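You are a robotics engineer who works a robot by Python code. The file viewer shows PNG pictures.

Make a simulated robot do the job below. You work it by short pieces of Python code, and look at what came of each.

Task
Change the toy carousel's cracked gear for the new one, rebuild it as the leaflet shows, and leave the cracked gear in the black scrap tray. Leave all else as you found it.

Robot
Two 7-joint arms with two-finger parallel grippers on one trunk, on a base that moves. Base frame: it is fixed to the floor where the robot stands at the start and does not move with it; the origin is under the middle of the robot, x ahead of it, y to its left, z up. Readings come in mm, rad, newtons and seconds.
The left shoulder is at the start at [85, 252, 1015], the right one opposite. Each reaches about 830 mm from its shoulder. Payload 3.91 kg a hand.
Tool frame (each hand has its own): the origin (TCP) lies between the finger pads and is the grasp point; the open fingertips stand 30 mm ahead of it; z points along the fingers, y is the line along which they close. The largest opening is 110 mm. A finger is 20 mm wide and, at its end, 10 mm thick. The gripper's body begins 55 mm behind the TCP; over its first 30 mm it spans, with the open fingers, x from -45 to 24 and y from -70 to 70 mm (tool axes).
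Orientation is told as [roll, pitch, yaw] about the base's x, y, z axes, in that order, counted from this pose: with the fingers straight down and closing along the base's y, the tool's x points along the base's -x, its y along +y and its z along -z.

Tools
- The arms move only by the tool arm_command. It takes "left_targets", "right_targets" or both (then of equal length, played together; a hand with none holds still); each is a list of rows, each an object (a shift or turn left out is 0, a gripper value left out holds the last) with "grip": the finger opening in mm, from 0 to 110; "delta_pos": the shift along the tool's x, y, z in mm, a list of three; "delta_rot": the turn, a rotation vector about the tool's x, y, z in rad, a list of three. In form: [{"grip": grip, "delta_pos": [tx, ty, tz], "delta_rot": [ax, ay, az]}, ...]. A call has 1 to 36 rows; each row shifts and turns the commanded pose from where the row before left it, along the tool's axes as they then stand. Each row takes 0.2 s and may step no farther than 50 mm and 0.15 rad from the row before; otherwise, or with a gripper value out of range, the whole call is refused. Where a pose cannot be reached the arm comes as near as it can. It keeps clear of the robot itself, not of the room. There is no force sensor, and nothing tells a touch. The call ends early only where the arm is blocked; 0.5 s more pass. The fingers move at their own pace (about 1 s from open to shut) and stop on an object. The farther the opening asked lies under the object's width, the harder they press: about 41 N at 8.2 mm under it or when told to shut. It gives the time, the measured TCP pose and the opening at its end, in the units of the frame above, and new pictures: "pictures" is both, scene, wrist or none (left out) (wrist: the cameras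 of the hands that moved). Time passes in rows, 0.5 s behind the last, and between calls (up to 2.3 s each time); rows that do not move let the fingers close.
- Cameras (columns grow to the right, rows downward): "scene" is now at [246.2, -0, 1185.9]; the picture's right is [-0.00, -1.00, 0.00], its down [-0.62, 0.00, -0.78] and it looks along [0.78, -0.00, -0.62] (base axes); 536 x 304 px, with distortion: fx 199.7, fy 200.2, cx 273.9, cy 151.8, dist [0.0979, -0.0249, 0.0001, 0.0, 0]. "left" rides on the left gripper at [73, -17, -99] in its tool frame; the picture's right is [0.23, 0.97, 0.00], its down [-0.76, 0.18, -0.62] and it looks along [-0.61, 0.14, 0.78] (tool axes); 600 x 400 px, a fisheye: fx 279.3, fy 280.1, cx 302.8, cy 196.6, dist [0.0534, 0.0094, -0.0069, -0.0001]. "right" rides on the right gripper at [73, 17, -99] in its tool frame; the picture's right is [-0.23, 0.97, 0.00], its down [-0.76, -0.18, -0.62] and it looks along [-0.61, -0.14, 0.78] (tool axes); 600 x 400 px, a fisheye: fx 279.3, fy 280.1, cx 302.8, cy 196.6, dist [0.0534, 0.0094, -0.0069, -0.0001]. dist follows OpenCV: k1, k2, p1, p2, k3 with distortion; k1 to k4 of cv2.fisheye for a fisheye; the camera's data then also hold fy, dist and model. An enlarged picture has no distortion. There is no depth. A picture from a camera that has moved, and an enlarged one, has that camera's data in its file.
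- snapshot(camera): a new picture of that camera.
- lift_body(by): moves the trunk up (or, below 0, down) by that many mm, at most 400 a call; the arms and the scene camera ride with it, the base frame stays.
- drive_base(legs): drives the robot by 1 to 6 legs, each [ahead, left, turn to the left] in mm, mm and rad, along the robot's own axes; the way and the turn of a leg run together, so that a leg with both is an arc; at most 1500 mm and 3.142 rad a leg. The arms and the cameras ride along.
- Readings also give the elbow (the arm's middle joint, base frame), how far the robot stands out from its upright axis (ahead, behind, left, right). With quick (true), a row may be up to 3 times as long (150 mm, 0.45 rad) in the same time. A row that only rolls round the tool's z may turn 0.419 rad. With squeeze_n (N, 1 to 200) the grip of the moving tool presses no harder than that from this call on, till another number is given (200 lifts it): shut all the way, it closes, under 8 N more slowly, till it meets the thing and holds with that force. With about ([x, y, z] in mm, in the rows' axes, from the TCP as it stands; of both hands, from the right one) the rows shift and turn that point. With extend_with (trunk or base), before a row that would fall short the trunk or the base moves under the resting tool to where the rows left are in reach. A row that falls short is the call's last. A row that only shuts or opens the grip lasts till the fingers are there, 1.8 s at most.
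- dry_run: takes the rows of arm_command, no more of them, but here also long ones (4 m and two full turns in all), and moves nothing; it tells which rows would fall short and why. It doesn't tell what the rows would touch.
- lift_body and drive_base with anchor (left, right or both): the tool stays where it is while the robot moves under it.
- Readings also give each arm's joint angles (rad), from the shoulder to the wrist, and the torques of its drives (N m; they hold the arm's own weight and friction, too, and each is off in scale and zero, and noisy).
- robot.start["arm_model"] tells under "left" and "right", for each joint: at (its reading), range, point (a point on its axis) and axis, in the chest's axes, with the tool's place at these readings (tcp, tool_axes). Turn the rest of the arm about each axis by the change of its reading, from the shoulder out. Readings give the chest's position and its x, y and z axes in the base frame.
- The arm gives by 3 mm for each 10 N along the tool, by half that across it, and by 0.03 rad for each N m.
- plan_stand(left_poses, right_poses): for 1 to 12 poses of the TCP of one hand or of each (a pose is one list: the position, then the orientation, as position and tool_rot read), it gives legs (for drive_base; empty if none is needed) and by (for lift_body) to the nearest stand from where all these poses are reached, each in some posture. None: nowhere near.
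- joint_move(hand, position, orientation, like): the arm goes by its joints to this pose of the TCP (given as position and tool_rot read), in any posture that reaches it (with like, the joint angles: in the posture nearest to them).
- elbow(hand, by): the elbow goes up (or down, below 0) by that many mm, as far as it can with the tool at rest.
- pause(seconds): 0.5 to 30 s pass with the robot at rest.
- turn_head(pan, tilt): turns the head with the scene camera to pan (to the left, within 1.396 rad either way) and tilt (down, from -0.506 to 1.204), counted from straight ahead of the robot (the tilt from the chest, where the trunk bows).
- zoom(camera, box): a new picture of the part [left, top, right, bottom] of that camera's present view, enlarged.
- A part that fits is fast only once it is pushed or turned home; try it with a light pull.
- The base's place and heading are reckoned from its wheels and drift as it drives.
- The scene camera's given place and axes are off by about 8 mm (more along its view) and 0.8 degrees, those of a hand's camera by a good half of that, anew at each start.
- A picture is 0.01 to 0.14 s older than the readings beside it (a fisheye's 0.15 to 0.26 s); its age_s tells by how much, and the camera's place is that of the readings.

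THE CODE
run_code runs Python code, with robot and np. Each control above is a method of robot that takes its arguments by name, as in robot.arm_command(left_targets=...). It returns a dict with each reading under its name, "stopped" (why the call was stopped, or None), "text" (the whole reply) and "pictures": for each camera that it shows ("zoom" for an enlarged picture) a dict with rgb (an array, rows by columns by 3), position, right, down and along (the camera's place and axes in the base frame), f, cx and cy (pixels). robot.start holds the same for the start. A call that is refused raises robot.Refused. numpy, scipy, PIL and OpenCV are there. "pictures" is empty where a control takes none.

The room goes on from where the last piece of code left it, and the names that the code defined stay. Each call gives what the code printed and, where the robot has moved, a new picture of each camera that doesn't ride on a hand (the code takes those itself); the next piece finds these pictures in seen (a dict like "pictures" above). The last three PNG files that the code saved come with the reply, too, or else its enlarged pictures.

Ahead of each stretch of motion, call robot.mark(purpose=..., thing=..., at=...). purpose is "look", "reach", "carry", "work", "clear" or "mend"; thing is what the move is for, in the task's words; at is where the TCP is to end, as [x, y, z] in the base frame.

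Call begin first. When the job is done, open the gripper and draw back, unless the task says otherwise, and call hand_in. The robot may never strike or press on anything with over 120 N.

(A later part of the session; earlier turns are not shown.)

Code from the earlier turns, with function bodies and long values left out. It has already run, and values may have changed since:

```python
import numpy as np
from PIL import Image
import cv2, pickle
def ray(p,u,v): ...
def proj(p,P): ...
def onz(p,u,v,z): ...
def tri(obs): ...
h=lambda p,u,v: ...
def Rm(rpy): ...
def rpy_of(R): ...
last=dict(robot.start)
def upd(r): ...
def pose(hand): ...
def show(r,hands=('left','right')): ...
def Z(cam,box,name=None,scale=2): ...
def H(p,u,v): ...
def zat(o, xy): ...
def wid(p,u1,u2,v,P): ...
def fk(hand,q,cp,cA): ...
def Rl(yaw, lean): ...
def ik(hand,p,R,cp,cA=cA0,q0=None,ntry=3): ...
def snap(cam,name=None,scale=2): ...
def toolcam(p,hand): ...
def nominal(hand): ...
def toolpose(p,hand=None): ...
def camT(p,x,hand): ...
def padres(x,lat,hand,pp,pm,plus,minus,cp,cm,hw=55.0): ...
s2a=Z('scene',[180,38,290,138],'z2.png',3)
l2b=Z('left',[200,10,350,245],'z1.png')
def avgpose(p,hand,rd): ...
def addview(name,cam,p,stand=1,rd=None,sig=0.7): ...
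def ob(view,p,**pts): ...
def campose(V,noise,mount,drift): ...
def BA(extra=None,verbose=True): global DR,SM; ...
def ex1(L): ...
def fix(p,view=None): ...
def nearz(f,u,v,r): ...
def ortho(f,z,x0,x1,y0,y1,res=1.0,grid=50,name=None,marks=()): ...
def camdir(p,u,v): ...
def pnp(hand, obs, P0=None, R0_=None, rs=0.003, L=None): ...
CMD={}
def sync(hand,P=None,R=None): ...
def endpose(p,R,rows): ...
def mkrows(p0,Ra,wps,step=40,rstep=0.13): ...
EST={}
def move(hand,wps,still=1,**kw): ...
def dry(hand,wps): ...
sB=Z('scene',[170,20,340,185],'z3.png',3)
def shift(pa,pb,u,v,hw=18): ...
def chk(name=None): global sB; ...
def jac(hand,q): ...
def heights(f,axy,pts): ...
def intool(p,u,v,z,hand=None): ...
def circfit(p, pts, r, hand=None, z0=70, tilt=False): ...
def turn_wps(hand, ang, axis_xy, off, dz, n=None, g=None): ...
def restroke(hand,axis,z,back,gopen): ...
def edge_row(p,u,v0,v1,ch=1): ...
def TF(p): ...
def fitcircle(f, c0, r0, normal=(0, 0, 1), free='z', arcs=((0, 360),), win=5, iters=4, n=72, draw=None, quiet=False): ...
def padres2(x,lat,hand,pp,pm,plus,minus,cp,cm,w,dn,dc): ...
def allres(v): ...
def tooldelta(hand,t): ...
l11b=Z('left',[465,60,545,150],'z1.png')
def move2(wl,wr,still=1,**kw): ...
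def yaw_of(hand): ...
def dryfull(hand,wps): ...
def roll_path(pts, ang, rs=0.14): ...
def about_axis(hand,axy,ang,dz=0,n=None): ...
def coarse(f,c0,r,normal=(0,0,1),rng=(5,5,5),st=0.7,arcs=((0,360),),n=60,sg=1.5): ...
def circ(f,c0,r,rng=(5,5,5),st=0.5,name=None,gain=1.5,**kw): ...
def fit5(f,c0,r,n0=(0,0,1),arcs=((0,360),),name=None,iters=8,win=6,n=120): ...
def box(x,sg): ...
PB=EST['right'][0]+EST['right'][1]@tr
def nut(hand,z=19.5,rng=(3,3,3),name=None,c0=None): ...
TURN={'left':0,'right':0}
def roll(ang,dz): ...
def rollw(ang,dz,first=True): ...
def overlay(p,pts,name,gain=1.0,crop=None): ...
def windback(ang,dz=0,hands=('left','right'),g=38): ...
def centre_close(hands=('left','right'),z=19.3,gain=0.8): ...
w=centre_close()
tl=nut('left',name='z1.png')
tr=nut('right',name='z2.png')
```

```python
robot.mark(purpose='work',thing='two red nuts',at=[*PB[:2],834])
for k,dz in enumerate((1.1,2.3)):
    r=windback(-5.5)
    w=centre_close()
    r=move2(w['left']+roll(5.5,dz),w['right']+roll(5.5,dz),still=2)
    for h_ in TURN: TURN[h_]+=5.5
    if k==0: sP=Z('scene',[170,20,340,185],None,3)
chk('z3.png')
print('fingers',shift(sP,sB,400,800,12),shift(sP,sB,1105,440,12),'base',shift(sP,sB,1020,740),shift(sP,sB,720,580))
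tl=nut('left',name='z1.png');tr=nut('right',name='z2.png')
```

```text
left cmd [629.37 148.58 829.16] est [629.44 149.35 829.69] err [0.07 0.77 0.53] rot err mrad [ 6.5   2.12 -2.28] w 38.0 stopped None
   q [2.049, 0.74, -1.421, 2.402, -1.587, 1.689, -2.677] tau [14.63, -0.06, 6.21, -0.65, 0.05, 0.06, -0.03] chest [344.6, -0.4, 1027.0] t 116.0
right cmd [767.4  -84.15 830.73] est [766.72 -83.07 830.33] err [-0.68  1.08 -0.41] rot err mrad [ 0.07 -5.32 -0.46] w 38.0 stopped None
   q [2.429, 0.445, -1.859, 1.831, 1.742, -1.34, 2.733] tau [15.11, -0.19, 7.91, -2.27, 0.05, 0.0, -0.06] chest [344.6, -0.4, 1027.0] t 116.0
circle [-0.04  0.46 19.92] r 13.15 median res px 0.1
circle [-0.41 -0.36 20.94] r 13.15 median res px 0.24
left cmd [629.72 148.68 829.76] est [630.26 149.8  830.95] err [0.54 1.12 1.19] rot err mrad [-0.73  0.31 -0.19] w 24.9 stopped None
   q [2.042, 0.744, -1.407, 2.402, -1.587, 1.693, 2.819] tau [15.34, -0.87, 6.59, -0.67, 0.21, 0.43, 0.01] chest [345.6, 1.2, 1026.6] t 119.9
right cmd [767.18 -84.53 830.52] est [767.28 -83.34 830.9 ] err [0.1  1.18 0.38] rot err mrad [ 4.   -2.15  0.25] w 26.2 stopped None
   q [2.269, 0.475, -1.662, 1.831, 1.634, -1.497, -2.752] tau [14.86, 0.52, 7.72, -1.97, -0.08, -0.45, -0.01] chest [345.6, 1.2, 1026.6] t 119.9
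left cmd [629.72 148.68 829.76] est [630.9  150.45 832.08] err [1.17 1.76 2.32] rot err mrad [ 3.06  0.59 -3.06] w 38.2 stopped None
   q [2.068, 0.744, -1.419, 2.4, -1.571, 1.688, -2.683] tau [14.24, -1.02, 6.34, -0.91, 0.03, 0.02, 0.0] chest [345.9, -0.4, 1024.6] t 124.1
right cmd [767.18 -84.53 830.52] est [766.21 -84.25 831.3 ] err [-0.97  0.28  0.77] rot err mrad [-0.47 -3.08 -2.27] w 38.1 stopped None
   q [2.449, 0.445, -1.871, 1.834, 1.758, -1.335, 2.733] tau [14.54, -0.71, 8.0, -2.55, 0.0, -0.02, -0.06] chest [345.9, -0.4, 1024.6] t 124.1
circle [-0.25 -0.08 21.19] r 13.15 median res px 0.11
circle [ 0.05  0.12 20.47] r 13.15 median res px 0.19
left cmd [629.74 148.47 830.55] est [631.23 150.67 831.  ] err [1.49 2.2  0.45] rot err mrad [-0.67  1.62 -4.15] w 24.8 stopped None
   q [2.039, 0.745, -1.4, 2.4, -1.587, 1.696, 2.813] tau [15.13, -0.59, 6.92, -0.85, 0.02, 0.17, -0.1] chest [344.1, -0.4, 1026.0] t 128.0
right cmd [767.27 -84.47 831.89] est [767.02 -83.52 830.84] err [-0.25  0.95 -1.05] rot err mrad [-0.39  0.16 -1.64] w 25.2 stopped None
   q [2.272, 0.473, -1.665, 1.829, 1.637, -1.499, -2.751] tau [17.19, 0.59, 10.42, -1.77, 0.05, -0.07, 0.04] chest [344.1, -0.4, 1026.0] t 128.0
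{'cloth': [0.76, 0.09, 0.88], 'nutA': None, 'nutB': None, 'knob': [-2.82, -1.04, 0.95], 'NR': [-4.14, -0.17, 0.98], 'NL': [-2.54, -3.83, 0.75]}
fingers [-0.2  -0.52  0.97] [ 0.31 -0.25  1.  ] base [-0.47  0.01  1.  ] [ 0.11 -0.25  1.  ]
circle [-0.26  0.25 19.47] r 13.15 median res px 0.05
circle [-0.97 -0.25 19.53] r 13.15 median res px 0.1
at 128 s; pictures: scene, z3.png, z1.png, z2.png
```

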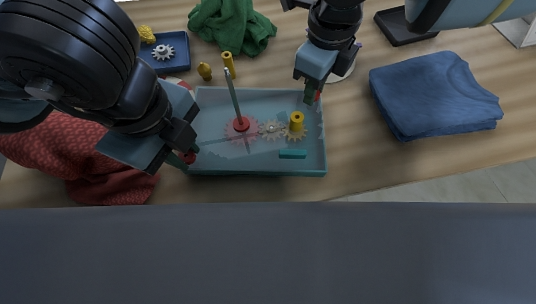

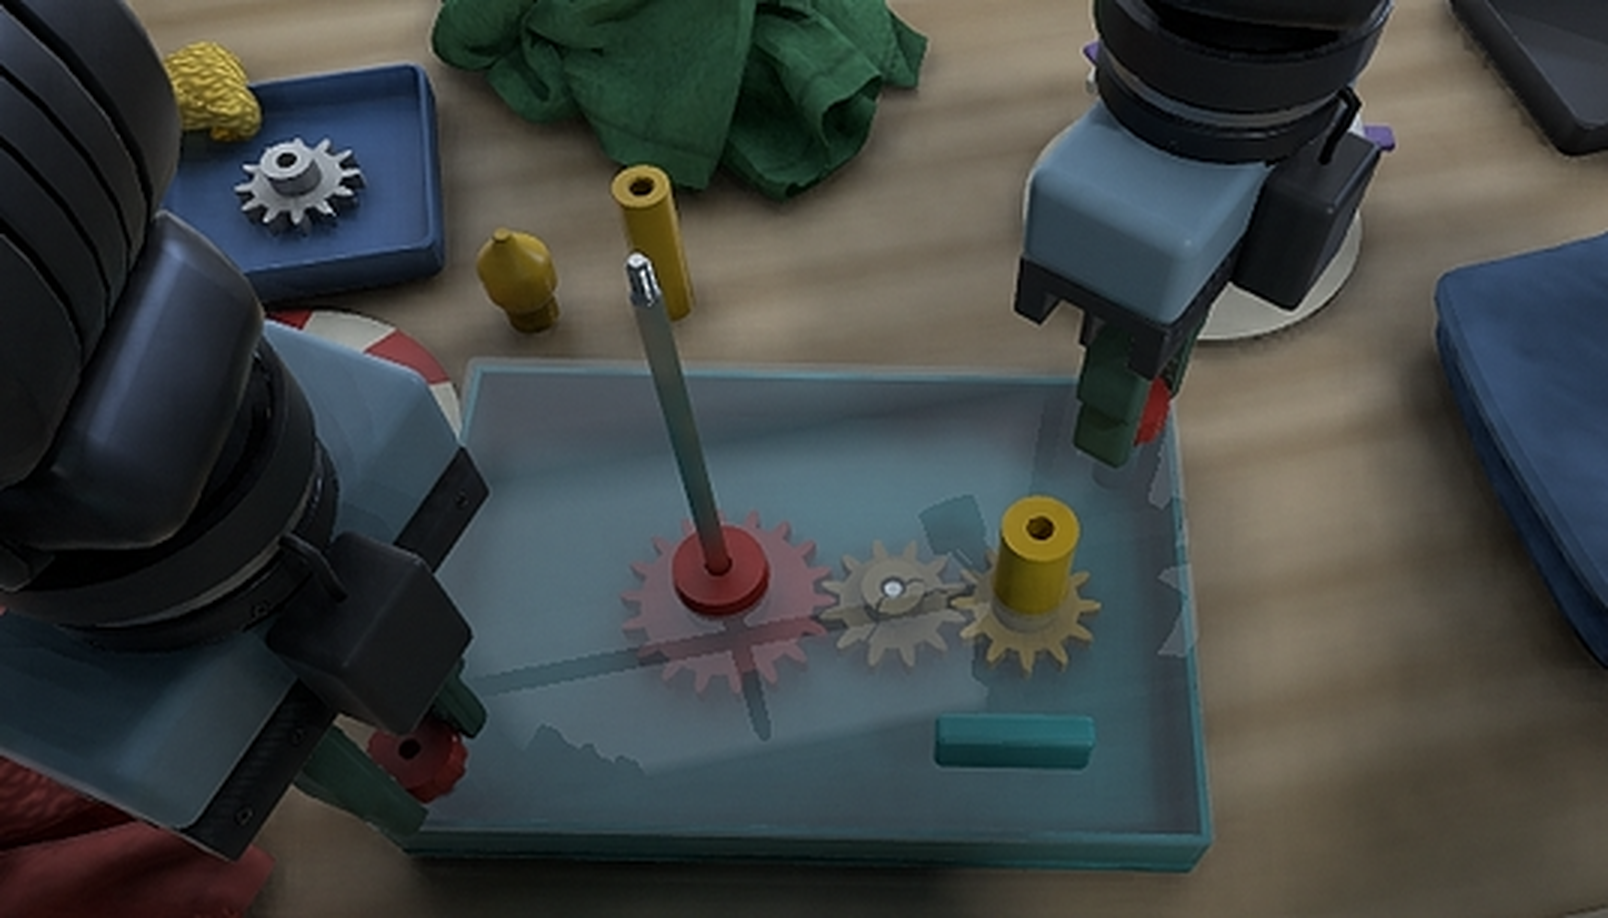

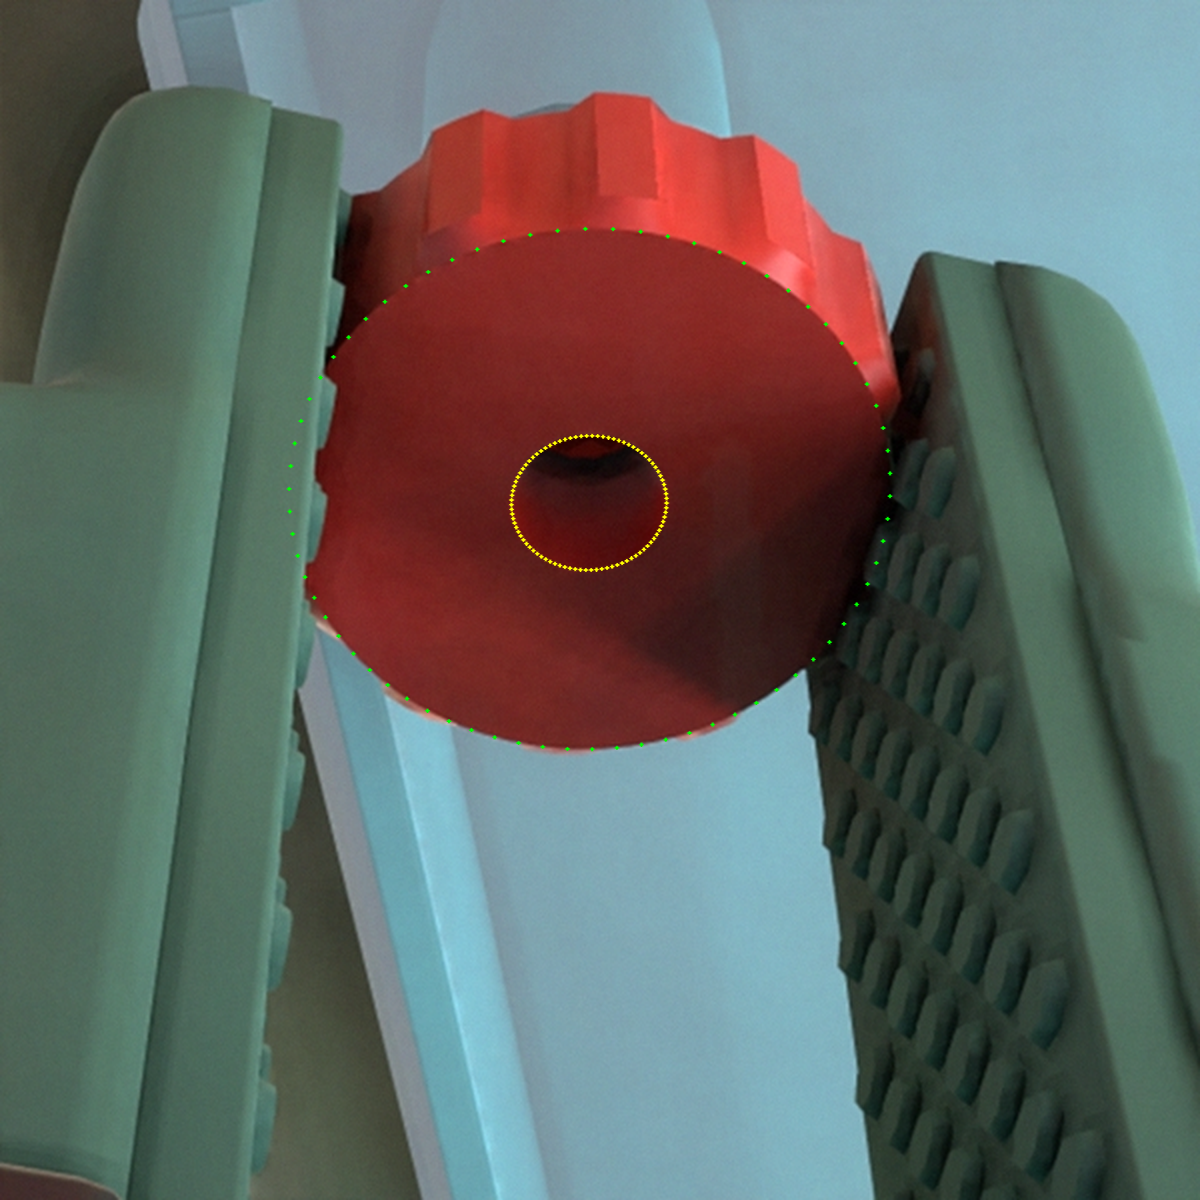

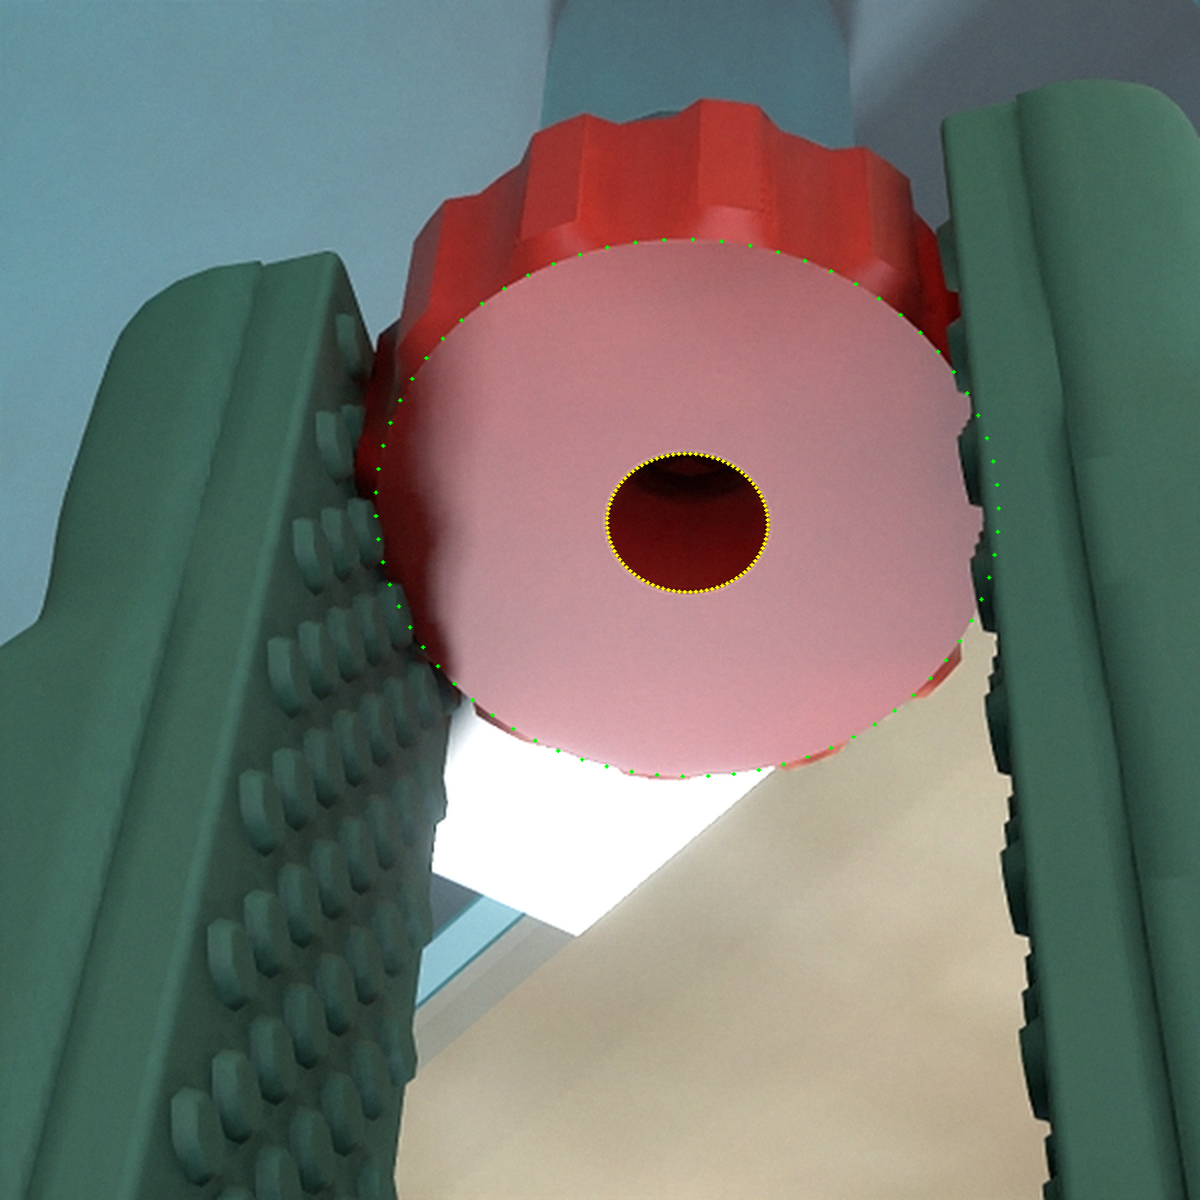

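```python
r=windback(-5.5,dz=-1.0)
w=centre_close()
r=move2(w['left']+roll(5.5,2.4),w['right']+roll(5.5,2.4),still=2)
for h_ in TURN: TURN[h_]+=5.5
sP=sB;chk('z3.png')
print('fingers',shift(sP,sB,400,800,12),shift(sP,sB,1105,440,12),'base',shift(sP,sB,1020,740),shift(sP,sB,720,580))
tl=nut('left',name='z1.png');tr=nut('right',name='z2.png')
```

```text
left cmd [629.74 148.47 829.55] est [629.68 150.95 831.22] err [-0.06  2.48  1.67] rot err mrad [ 1.4   1.58 -4.54] w 37.9 stopped None
   q [2.054, 0.745, -1.41, 2.402, -1.576, 1.689, -2.684] tau [14.71, -0.16, 6.13, -0.48, 0.04, 0.05, 0.01] chest [344.7, 0.3, 1025.0] t 131.9
right cmd [767.27 -84.47 830.89] est [767.2  -84.07 832.23] err [-0.07  0.4   1.35] rot err mrad [-1.03  0.33 -3.53] w 38.2 stopped None
   q [2.436, 0.445, -1.861, 1.829, 1.754, -1.346, 2.731] tau [15.85, 0.04, 8.33, -2.2, 0.09, -0.05, -0.01] chest [344.7, 0.3, 1025.0] t 131.9
circle [-0.45  1.44 19.8 ] r 13.15 median res px 0.1
circle [-0.68 -0.34 19.88] r 13.15 median res px 0.12
left cmd [630.95 148.57 831.55] est [632.2  150.68 834.26] err [1.25 2.11 2.71] rot err mrad [6.52 2.22 0.59] w 24.6 stopped None
   q [2.03, 0.738, -1.391, 2.395, -1.583, 1.712, 2.817] tau [14.95, 0.08, 6.12, -0.86, -0.02, -0.03, -0.1] chest [344.3, 0.5, 1027.1] t 135.9
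right cmd [767.09 -85.06 832.82] est [766.41 -84.64 833.88] err [-0.69  0.42  1.06] rot err mrad [ 0.2  -1.8   4.31] w 25.0 stopped None
   q [2.269, 0.478, -1.66, 1.834, 1.634, -1.503, -2.754] tau [14.98, -0.22, 8.63, -1.76, -0.06, -0.07, -0.01] chest [344.3, 0.5, 1027.1] t 135.9
{'cloth': [-0.11, 0.93, 0.87], 'nutA': None, 'nutB': None, 'knob': [-2.98, -0.29, 0.95], 'NR': [-4.73, 0.26, 0.98], 'NL': [-1.21, 0.15, 0.73]}
fingers [-0.34 -1.23  0.95] [ 1.13 -0.53  0.99] base [-0.11  0.41  0.99] [0.39 0.54 1.  ]
circle [-0.44  0.24 19.95] r 13.15 median res px 0.05
circle [-0.18 -0.29 20.8 ] r 13.15 median res px 0.08
at 136 s; pictures: scene, z3.png, z1.png, z2.png
```

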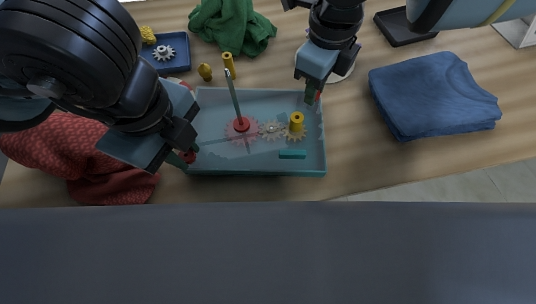

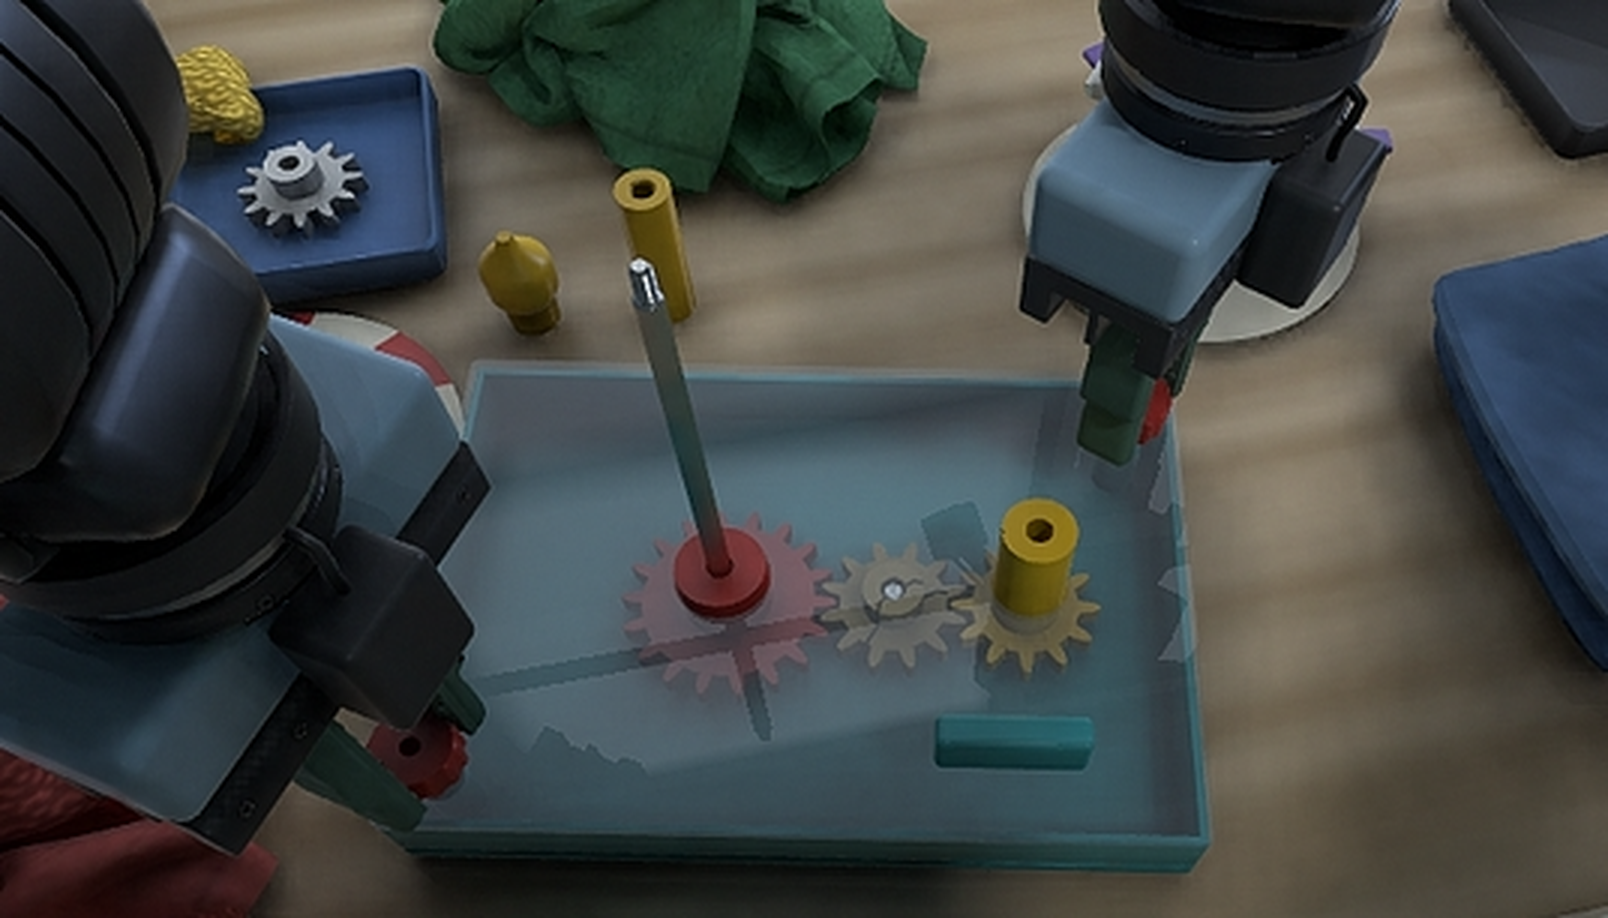

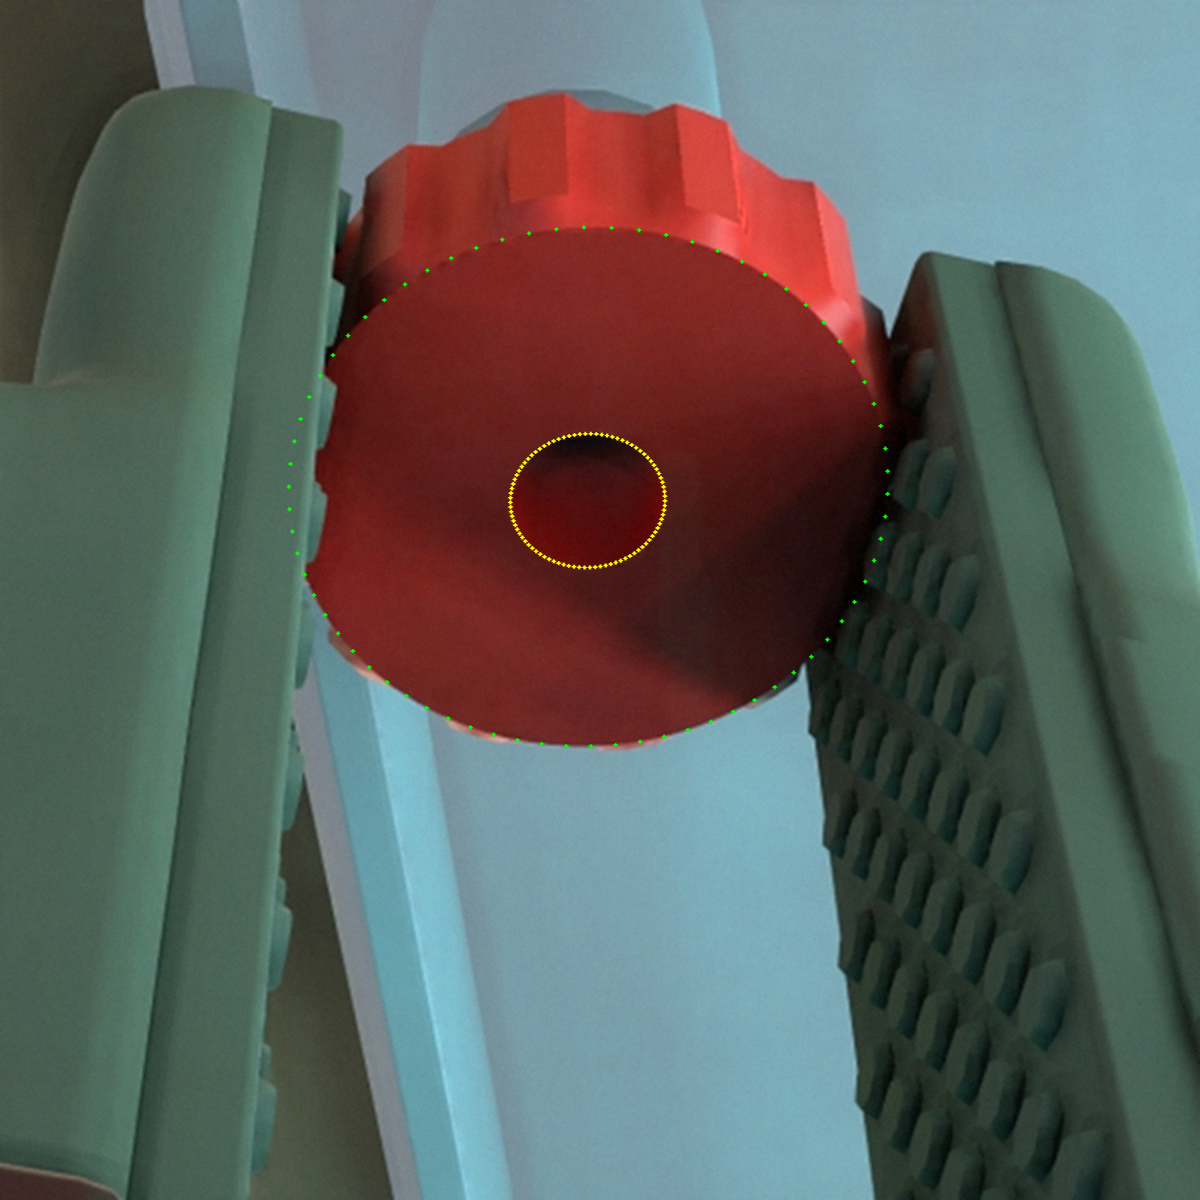

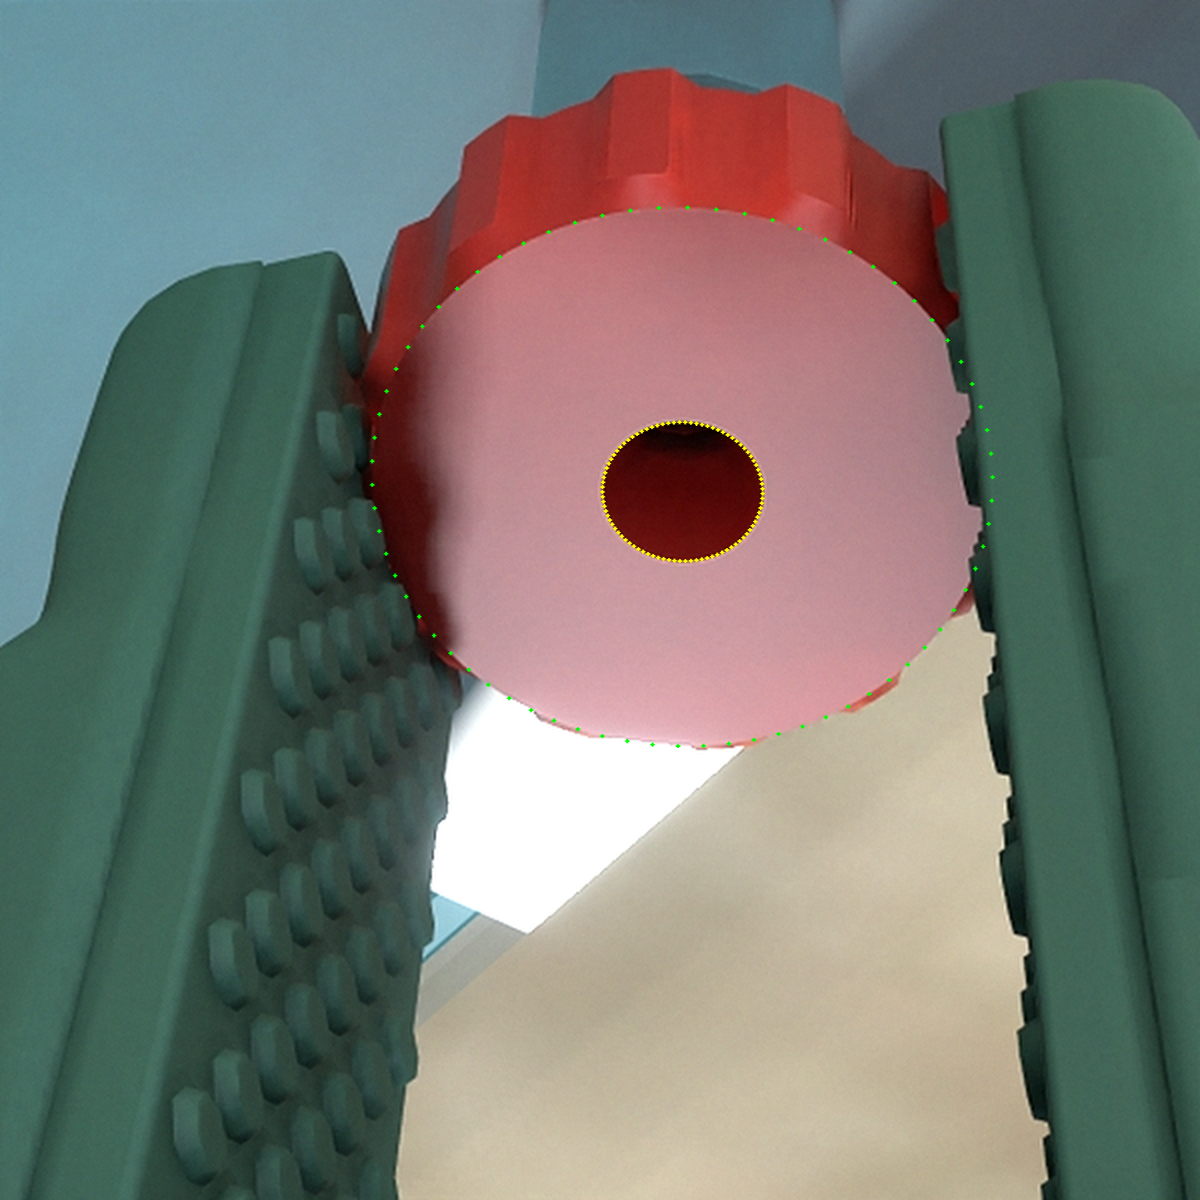

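```python
NUT_FREE={h_:EST[h_][0].copy() for h_ in EST}
robot.mark(purpose='carry',thing='two red nuts',at=[700,-165,795])
r=move2([dict(d=[0,0,4],n=2)],[dict(d=[0,0,4],n=2)],still=1)
sP=sB;chk()
print('fingers',shift(sP,sB,400,800,12),shift(sP,sB,1105,440,12),'base',shift(sP,sB,1020,740),shift(sP,sB,720,580))
la=Z('left',[240,90,390,240],'z1.png');ra=Z('right',[215,90,365,240],'z2.png')
print(np.degrees(yaw_of('left')),np.degrees(yaw_of('right')))
```

```text
left cmd [630.95 148.57 835.55] est [630.81 150.43 837.23] err [-0.13  1.86  1.68] rot err mrad [ 6.36  2.32 -0.44] w 24.6 stopped None
   q [2.037, 0.738, -1.384, 2.395, -1.573, 1.716, 2.817] tau [15.1, -0.98, 6.5, -0.93, 0.13, 0.12, -0.04] chest [344.3, 0.5, 1027.1] t 136.6
right cmd [767.09 -85.06 836.82] est [766.29 -84.4  837.9 ] err [-0.81  0.66  1.07] rot err mrad [-0.92 -2.75  1.87] w 25.0 stopped None
   q [2.274, 0.476, -1.655, 1.833, 1.639, -1.51, -2.752] tau [15.73, -0.11, 8.58, -1.8, 0.11, -0.09, -0.01] chest [344.3, 0.5, 1027.1] t 136.6
{'cloth': [-0.15, 0.95, 0.87], 'nutA': None, 'nutB': None, 'knob': [-2.98, -0.29, 0.95], 'NR': [-4.71, 0.26, 0.98], 'NL': [-1.54, -0.65, 0.72]}
fingers [-1.53 -1.4   0.96] [ 0.04 -2.14  0.99] base [-0.89 -0.04  1.  ] [-0.04  0.01  1.  ]
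-112.87321267804737 -124.87321267804734
at 137 s; pictures: scene, z1.png, z2.png
```

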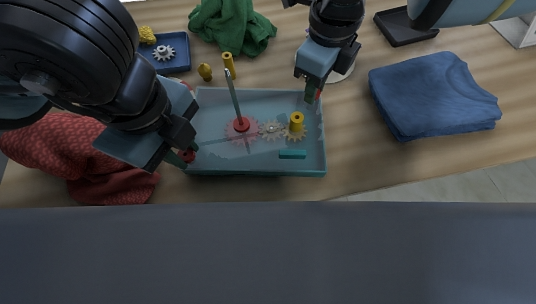

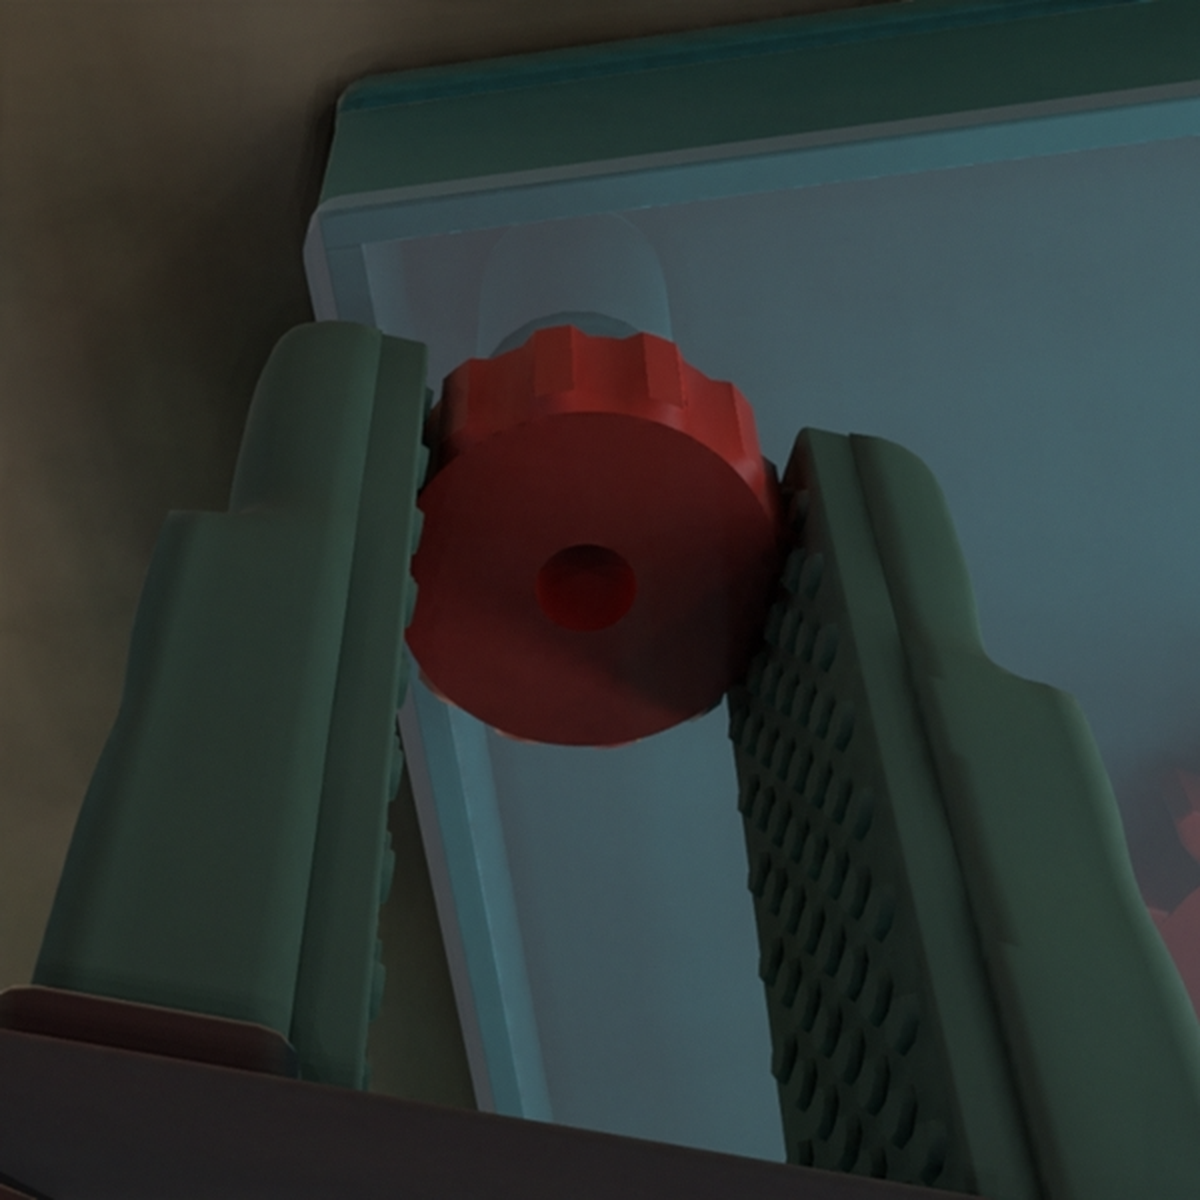

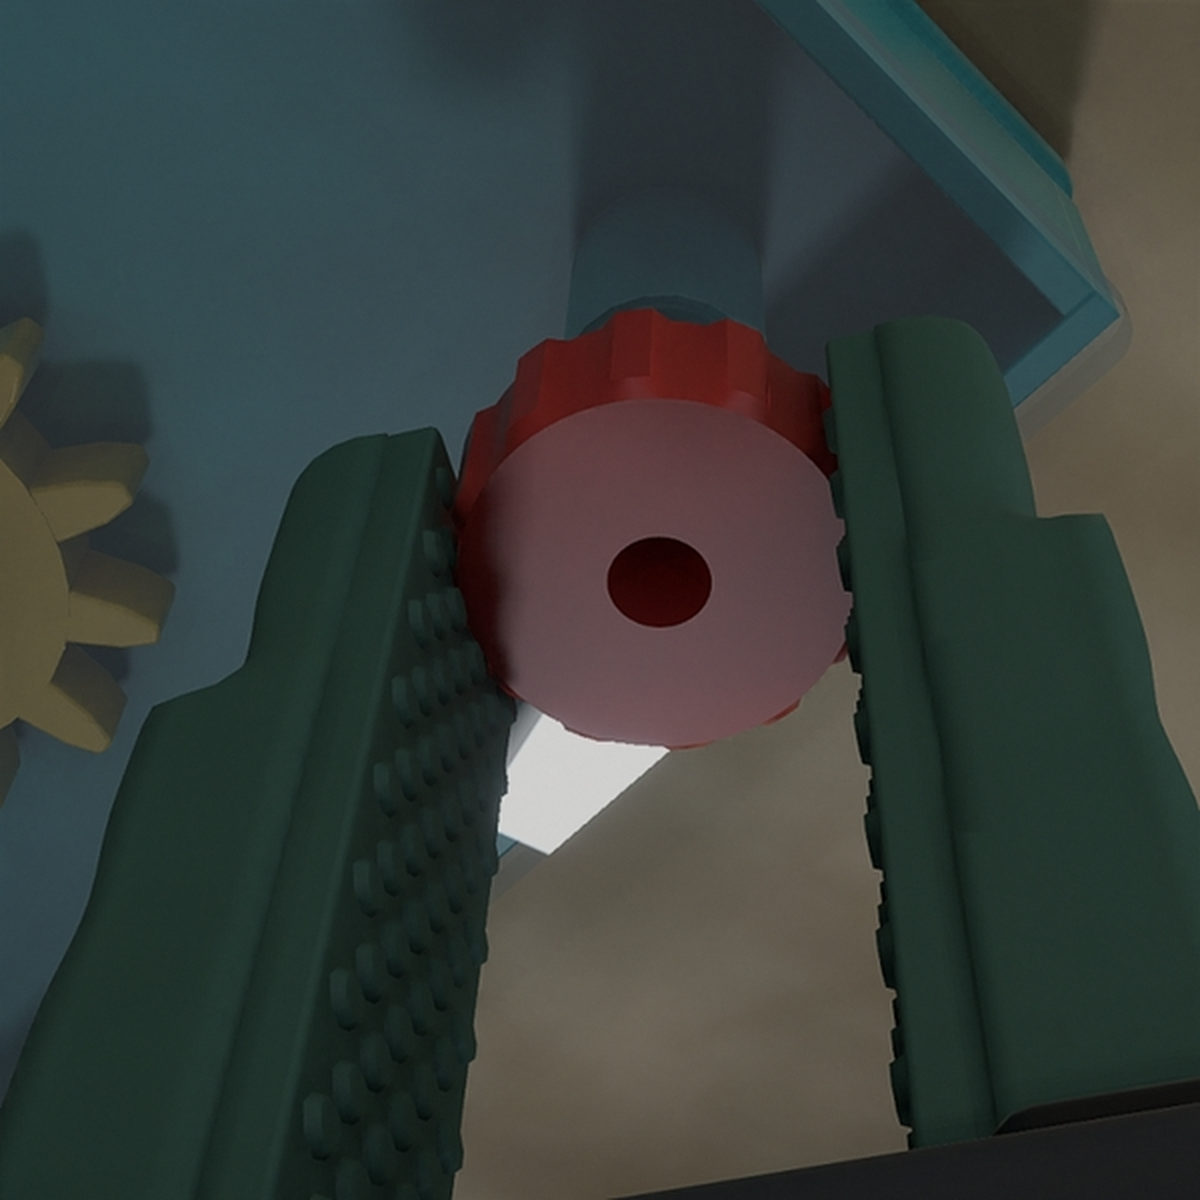

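```python
sync('left',*EST['left']);sync('right',*EST['right'])
RA1=Rl(-113,0);RB1=Rl(-125,0)
NA_P=np.array([848,42,759.6+15+20.0]);NB_P=np.array([742,-168,759.6+15+20.8])
wl=[dict(d=[0,0,14],step=7),dict(p=[660,185,890],R=RA1),dict(p=[770,185,895]),dict(p=[840,120,890]),dict(p=NA_P+[0,0,75]),dict(p=NA_P+[0,0,10],step=25),dict(p=NA_P,step=5)]
wr=[dict(d=[0,0,14],step=7),dict(p=[755,-130,862],R=RB1,step=25),dict(p=NB_P+[0,0,45],step=25),dict(p=NB_P+[0,0,10],step=15),dict(p=NB_P,step=5)]
dryfull('left',wl);dryfull('right',wr)
r=move2(wl,wr,still=2)
tl=nut('left',name='z1.png');tr=nut('right',name='z2.png')
```

```text
18 every row is in reach
11 every row is in reach
left cmd [848.   42.  794.6] est [848.4   41.96 794.77] err [ 0.4  -0.04  0.17] rot err mrad [-1.72  3.06  1.03] w 24.6 stopped None
   q [2.044, 0.25, -1.459, 1.382, -1.712, 1.621, 2.292] tau [21.41, -0.89, 7.58, 0.38, 0.08, 0.07, -0.01] chest [344.5, 0.9, 1027.2] t 140.7
right cmd [ 742.  -168.   795.4] est [ 741.05 -168.4   796.03] err [-0.95 -0.4   0.63] rot err mrad [ 2.11  3.03 -3.72] w 25.0 stopped None
   q [2.222, 0.738, -1.716, 2.025, 1.552, -1.45, -2.81] tau [13.55, -0.54, 7.97, -0.7, 0.03, 0.03, -0.09] chest [344.5, 0.9, 1027.2] t 140.7
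circle [-0.41  0.23 19.9 ] r 13.15 median res px 0.09
circle [-0.19 -0.29 20.83] r 13.15 median res px 0.11
at 141 s; pictures: scene, z1.png, z2.png
```

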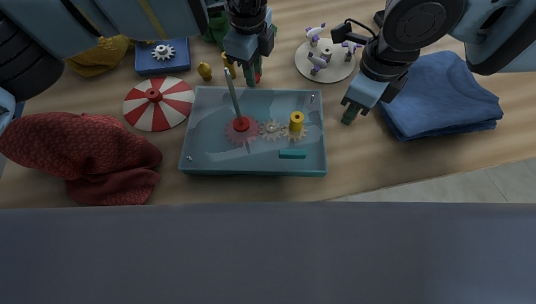

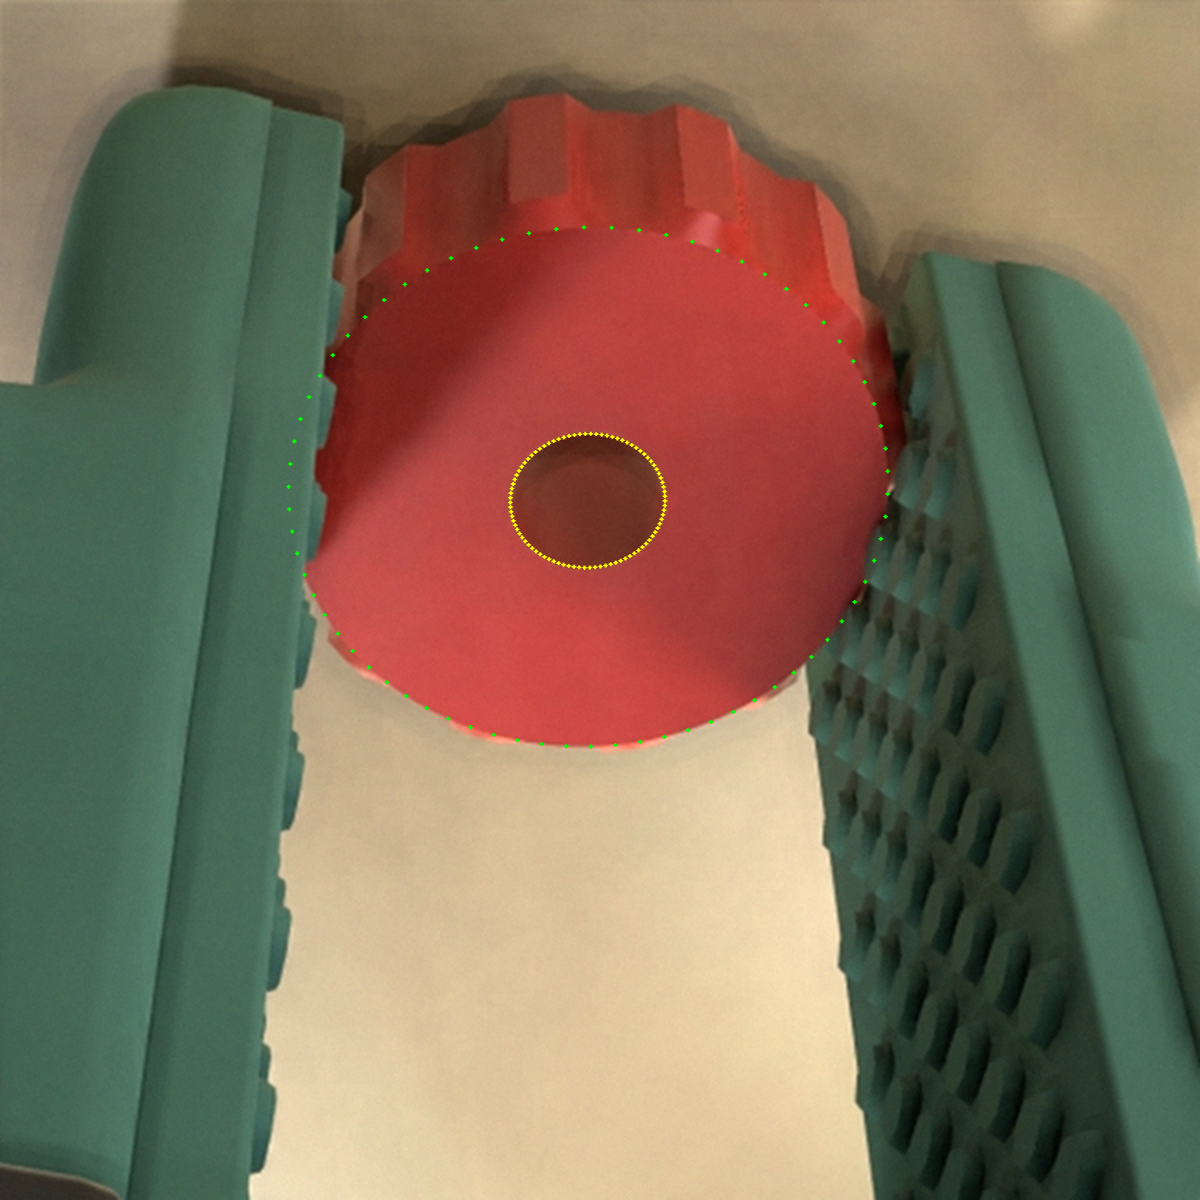

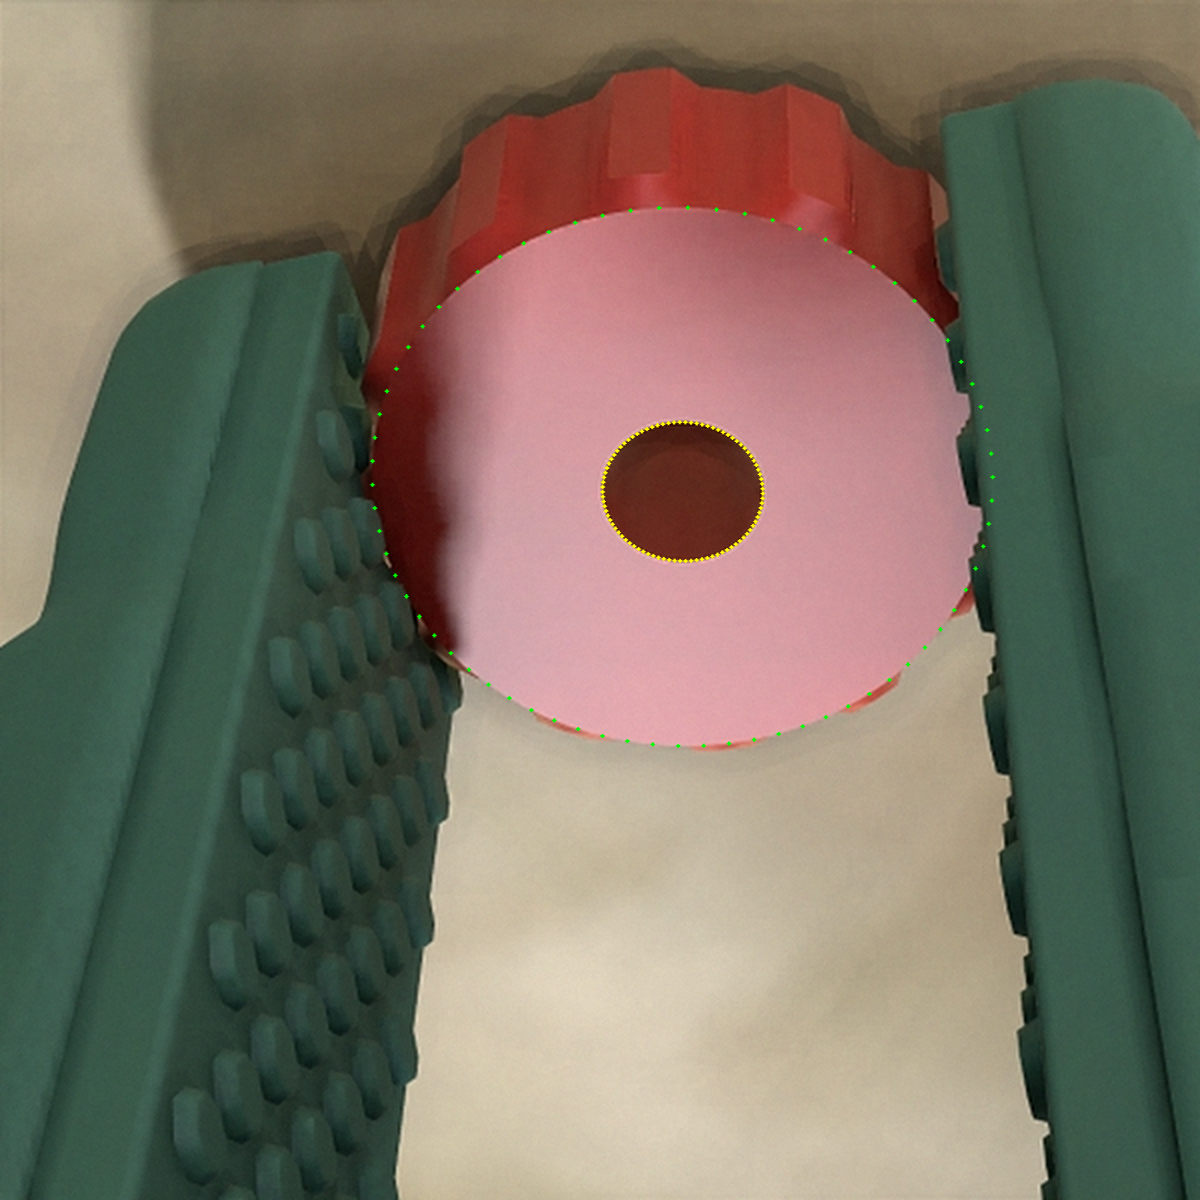

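```python
robot.mark(purpose='clear',thing='two red nuts',at=NB_P.tolist())
r=move2([dict(g=38)],[dict(g=38)],still=2)
tl=nut('left');tr=nut('right')
NA_C=EST['left'][0]+EST['left'][1]@tl;NB_C=EST['right'][0]+EST['right'][1]@tr;print(NA_C,NB_C)
cpn=np.array(last['chest position']);cAn=last['chest axes']
def segd(P,a,b):
    t=np.clip((P-a)@(b-a)/((b-a)@(b-a)),0,1);return np.linalg.norm(P-a-t*(b-a))
def armclear(hand,p,R,q0=None):
    q,e,m,el=ik(hand,np.array(p,float),R,cpn,cAn,q0=q0 if q0 is not None else last[hand+'_joint angles'],ntry=1);_,_,pts=fk(hand,q,cpn,cAn);tip=np.array([705,62,934.])
    print(hand,p,'err',round(e,1),'q',q,'elbow',pts[3].round(),'forearm-axle',round(min(segd(tip,pts[3],pts[4]),segd(tip,pts[4],pts[5]),segd(tip,pts[5],pts[6]))))
armclear('left',[848,42,795],RA1)
qL=np.array(last['left_joint angles']);qL[6]=-0.4
for p in([927,265,800],[878,-12,798],[636,-37,827],[636,-37,990],[640,300,1000]): armclear('left',p,Rl(90,0),qL)
qR=np.array(last['right_joint angles']);qR[6]=0
for p,R in(([704,2,803],Rl(90,10)),([878,-12,798],Rl(90,10)),([1020,-355,800],Rl(20,25))): armclear('right',p,R,qR)
# new gear seen earlier from the left hand
f=fix(l11b,'l11');d=[]
c=circ(f,onz(*H(f,597,771),778.5),11,rng=(3,3,4),st=0.4,name='z1.png')
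fitcircle(f,onz(*H(f,597,771),778.5),11,free='r',win=6)
print(tri([H(f,597,771),H(fix(s2a,'s2'),139,104),H(fix(l2b,'l2'),869,1115)]))
```

```text
left cmd [848.   42.  794.6] est [848.85  41.86 794.87] err [ 0.85 -0.14  0.27] rot err mrad [-1.74  3.07  1.05] w 38.0 stopped None
   q [2.044, 0.248, -1.459, 1.379, -1.712, 1.621, 2.29] tau [21.13, -1.78, 7.37, 0.27, 0.06, -0.01, -0.05] chest [344.5, 0.9, 1027.2] t 141.9
right cmd [ 742.  -168.   795.4] est [ 741.1  -168.4   796.03] err [-0.9  -0.4   0.63] rot err mrad [ 2.12  3.07 -3.69] w 38.0 stopped None
   q [2.222, 0.738, -1.716, 2.025, 1.552, -1.45, -2.81] tau [13.85, -0.55, 7.83, -1.09, 0.06, 0.04, 0.02] chest [344.5, 0.9, 1027.2] t 141.9
circle [-0.21  0.19 20.56] r 13.15 median res px 0.15
circle [-0.13 -0.26 21.05] r 13.15 median res px 0.06
[848.88  41.55 774.3 ] [ 740.75 -168.31  774.98]
left [848, 42, 795] err 0.0 q [ 2.15  0.25 -1.62  1.38 -1.59  1.51  2.3 ] elbow [ 690.  307. 1005.] forearm-axle 133
left [927, 265, 800] err 0.0 q [ 2.16  0.58 -1.62  1.17 -1.56  1.51 -0.98] elbow [ 655.  410. 1009.] forearm-axle 298
left [878, -12, 798] err 0.0 q [ 2.16  0.04 -1.63  1.07 -1.56  1.51 -0.54] elbow [ 694.  235. 1006.] forearm-axle 127
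left [636, -37, 827] err 0.0 q [ 2.24  0.13 -1.62  1.99 -1.53  1.51  0.29] elbow [ 694.  266. 1035.] forearm-axle 98
left [636, -37, 990] err 0.0 q [ 2.58  0.14 -1.44  1.86 -1.14  1.63  0.19] elbow [ 666.  269. 1150.] forearm-axle 226
left [640, 300, 1000] err 0.0 q [ 2.6   1.19 -1.42  2.24 -1.09  1.88 -0.43] elbow [ 496.  551. 1082.] forearm-axle 318
right [704, 2, 803] err 0.0 q [ 2.08  0.36 -1.54  1.96  1.47 -1.43  0.03] elbow [ 682. -339.  983.] forearm-axle 83
right [878, -12, 798] err 0.0 q [ 2.14  0.21 -1.6   1.23  1.64 -1.37 -0.56] elbow [ 693. -291. 1001.] forearm-axle 199
right [1020, -355, 800] err 0.0 q [ 2.04  0.66 -1.43  0.93  1.49 -1.12 -0.1 ] elbow [ 640. -432.  982.] forearm-axle 493
circle [925.09 265.82 782.57] r 11 median res px 0.08
circle [928.69 264.31 778.5 ] r 11.27 median res px 0.07
(array([927.21, 264.93, 779.75]), [0.3, 0.1, 0.3])
at 142 s; pictures: scene, z1.png
```

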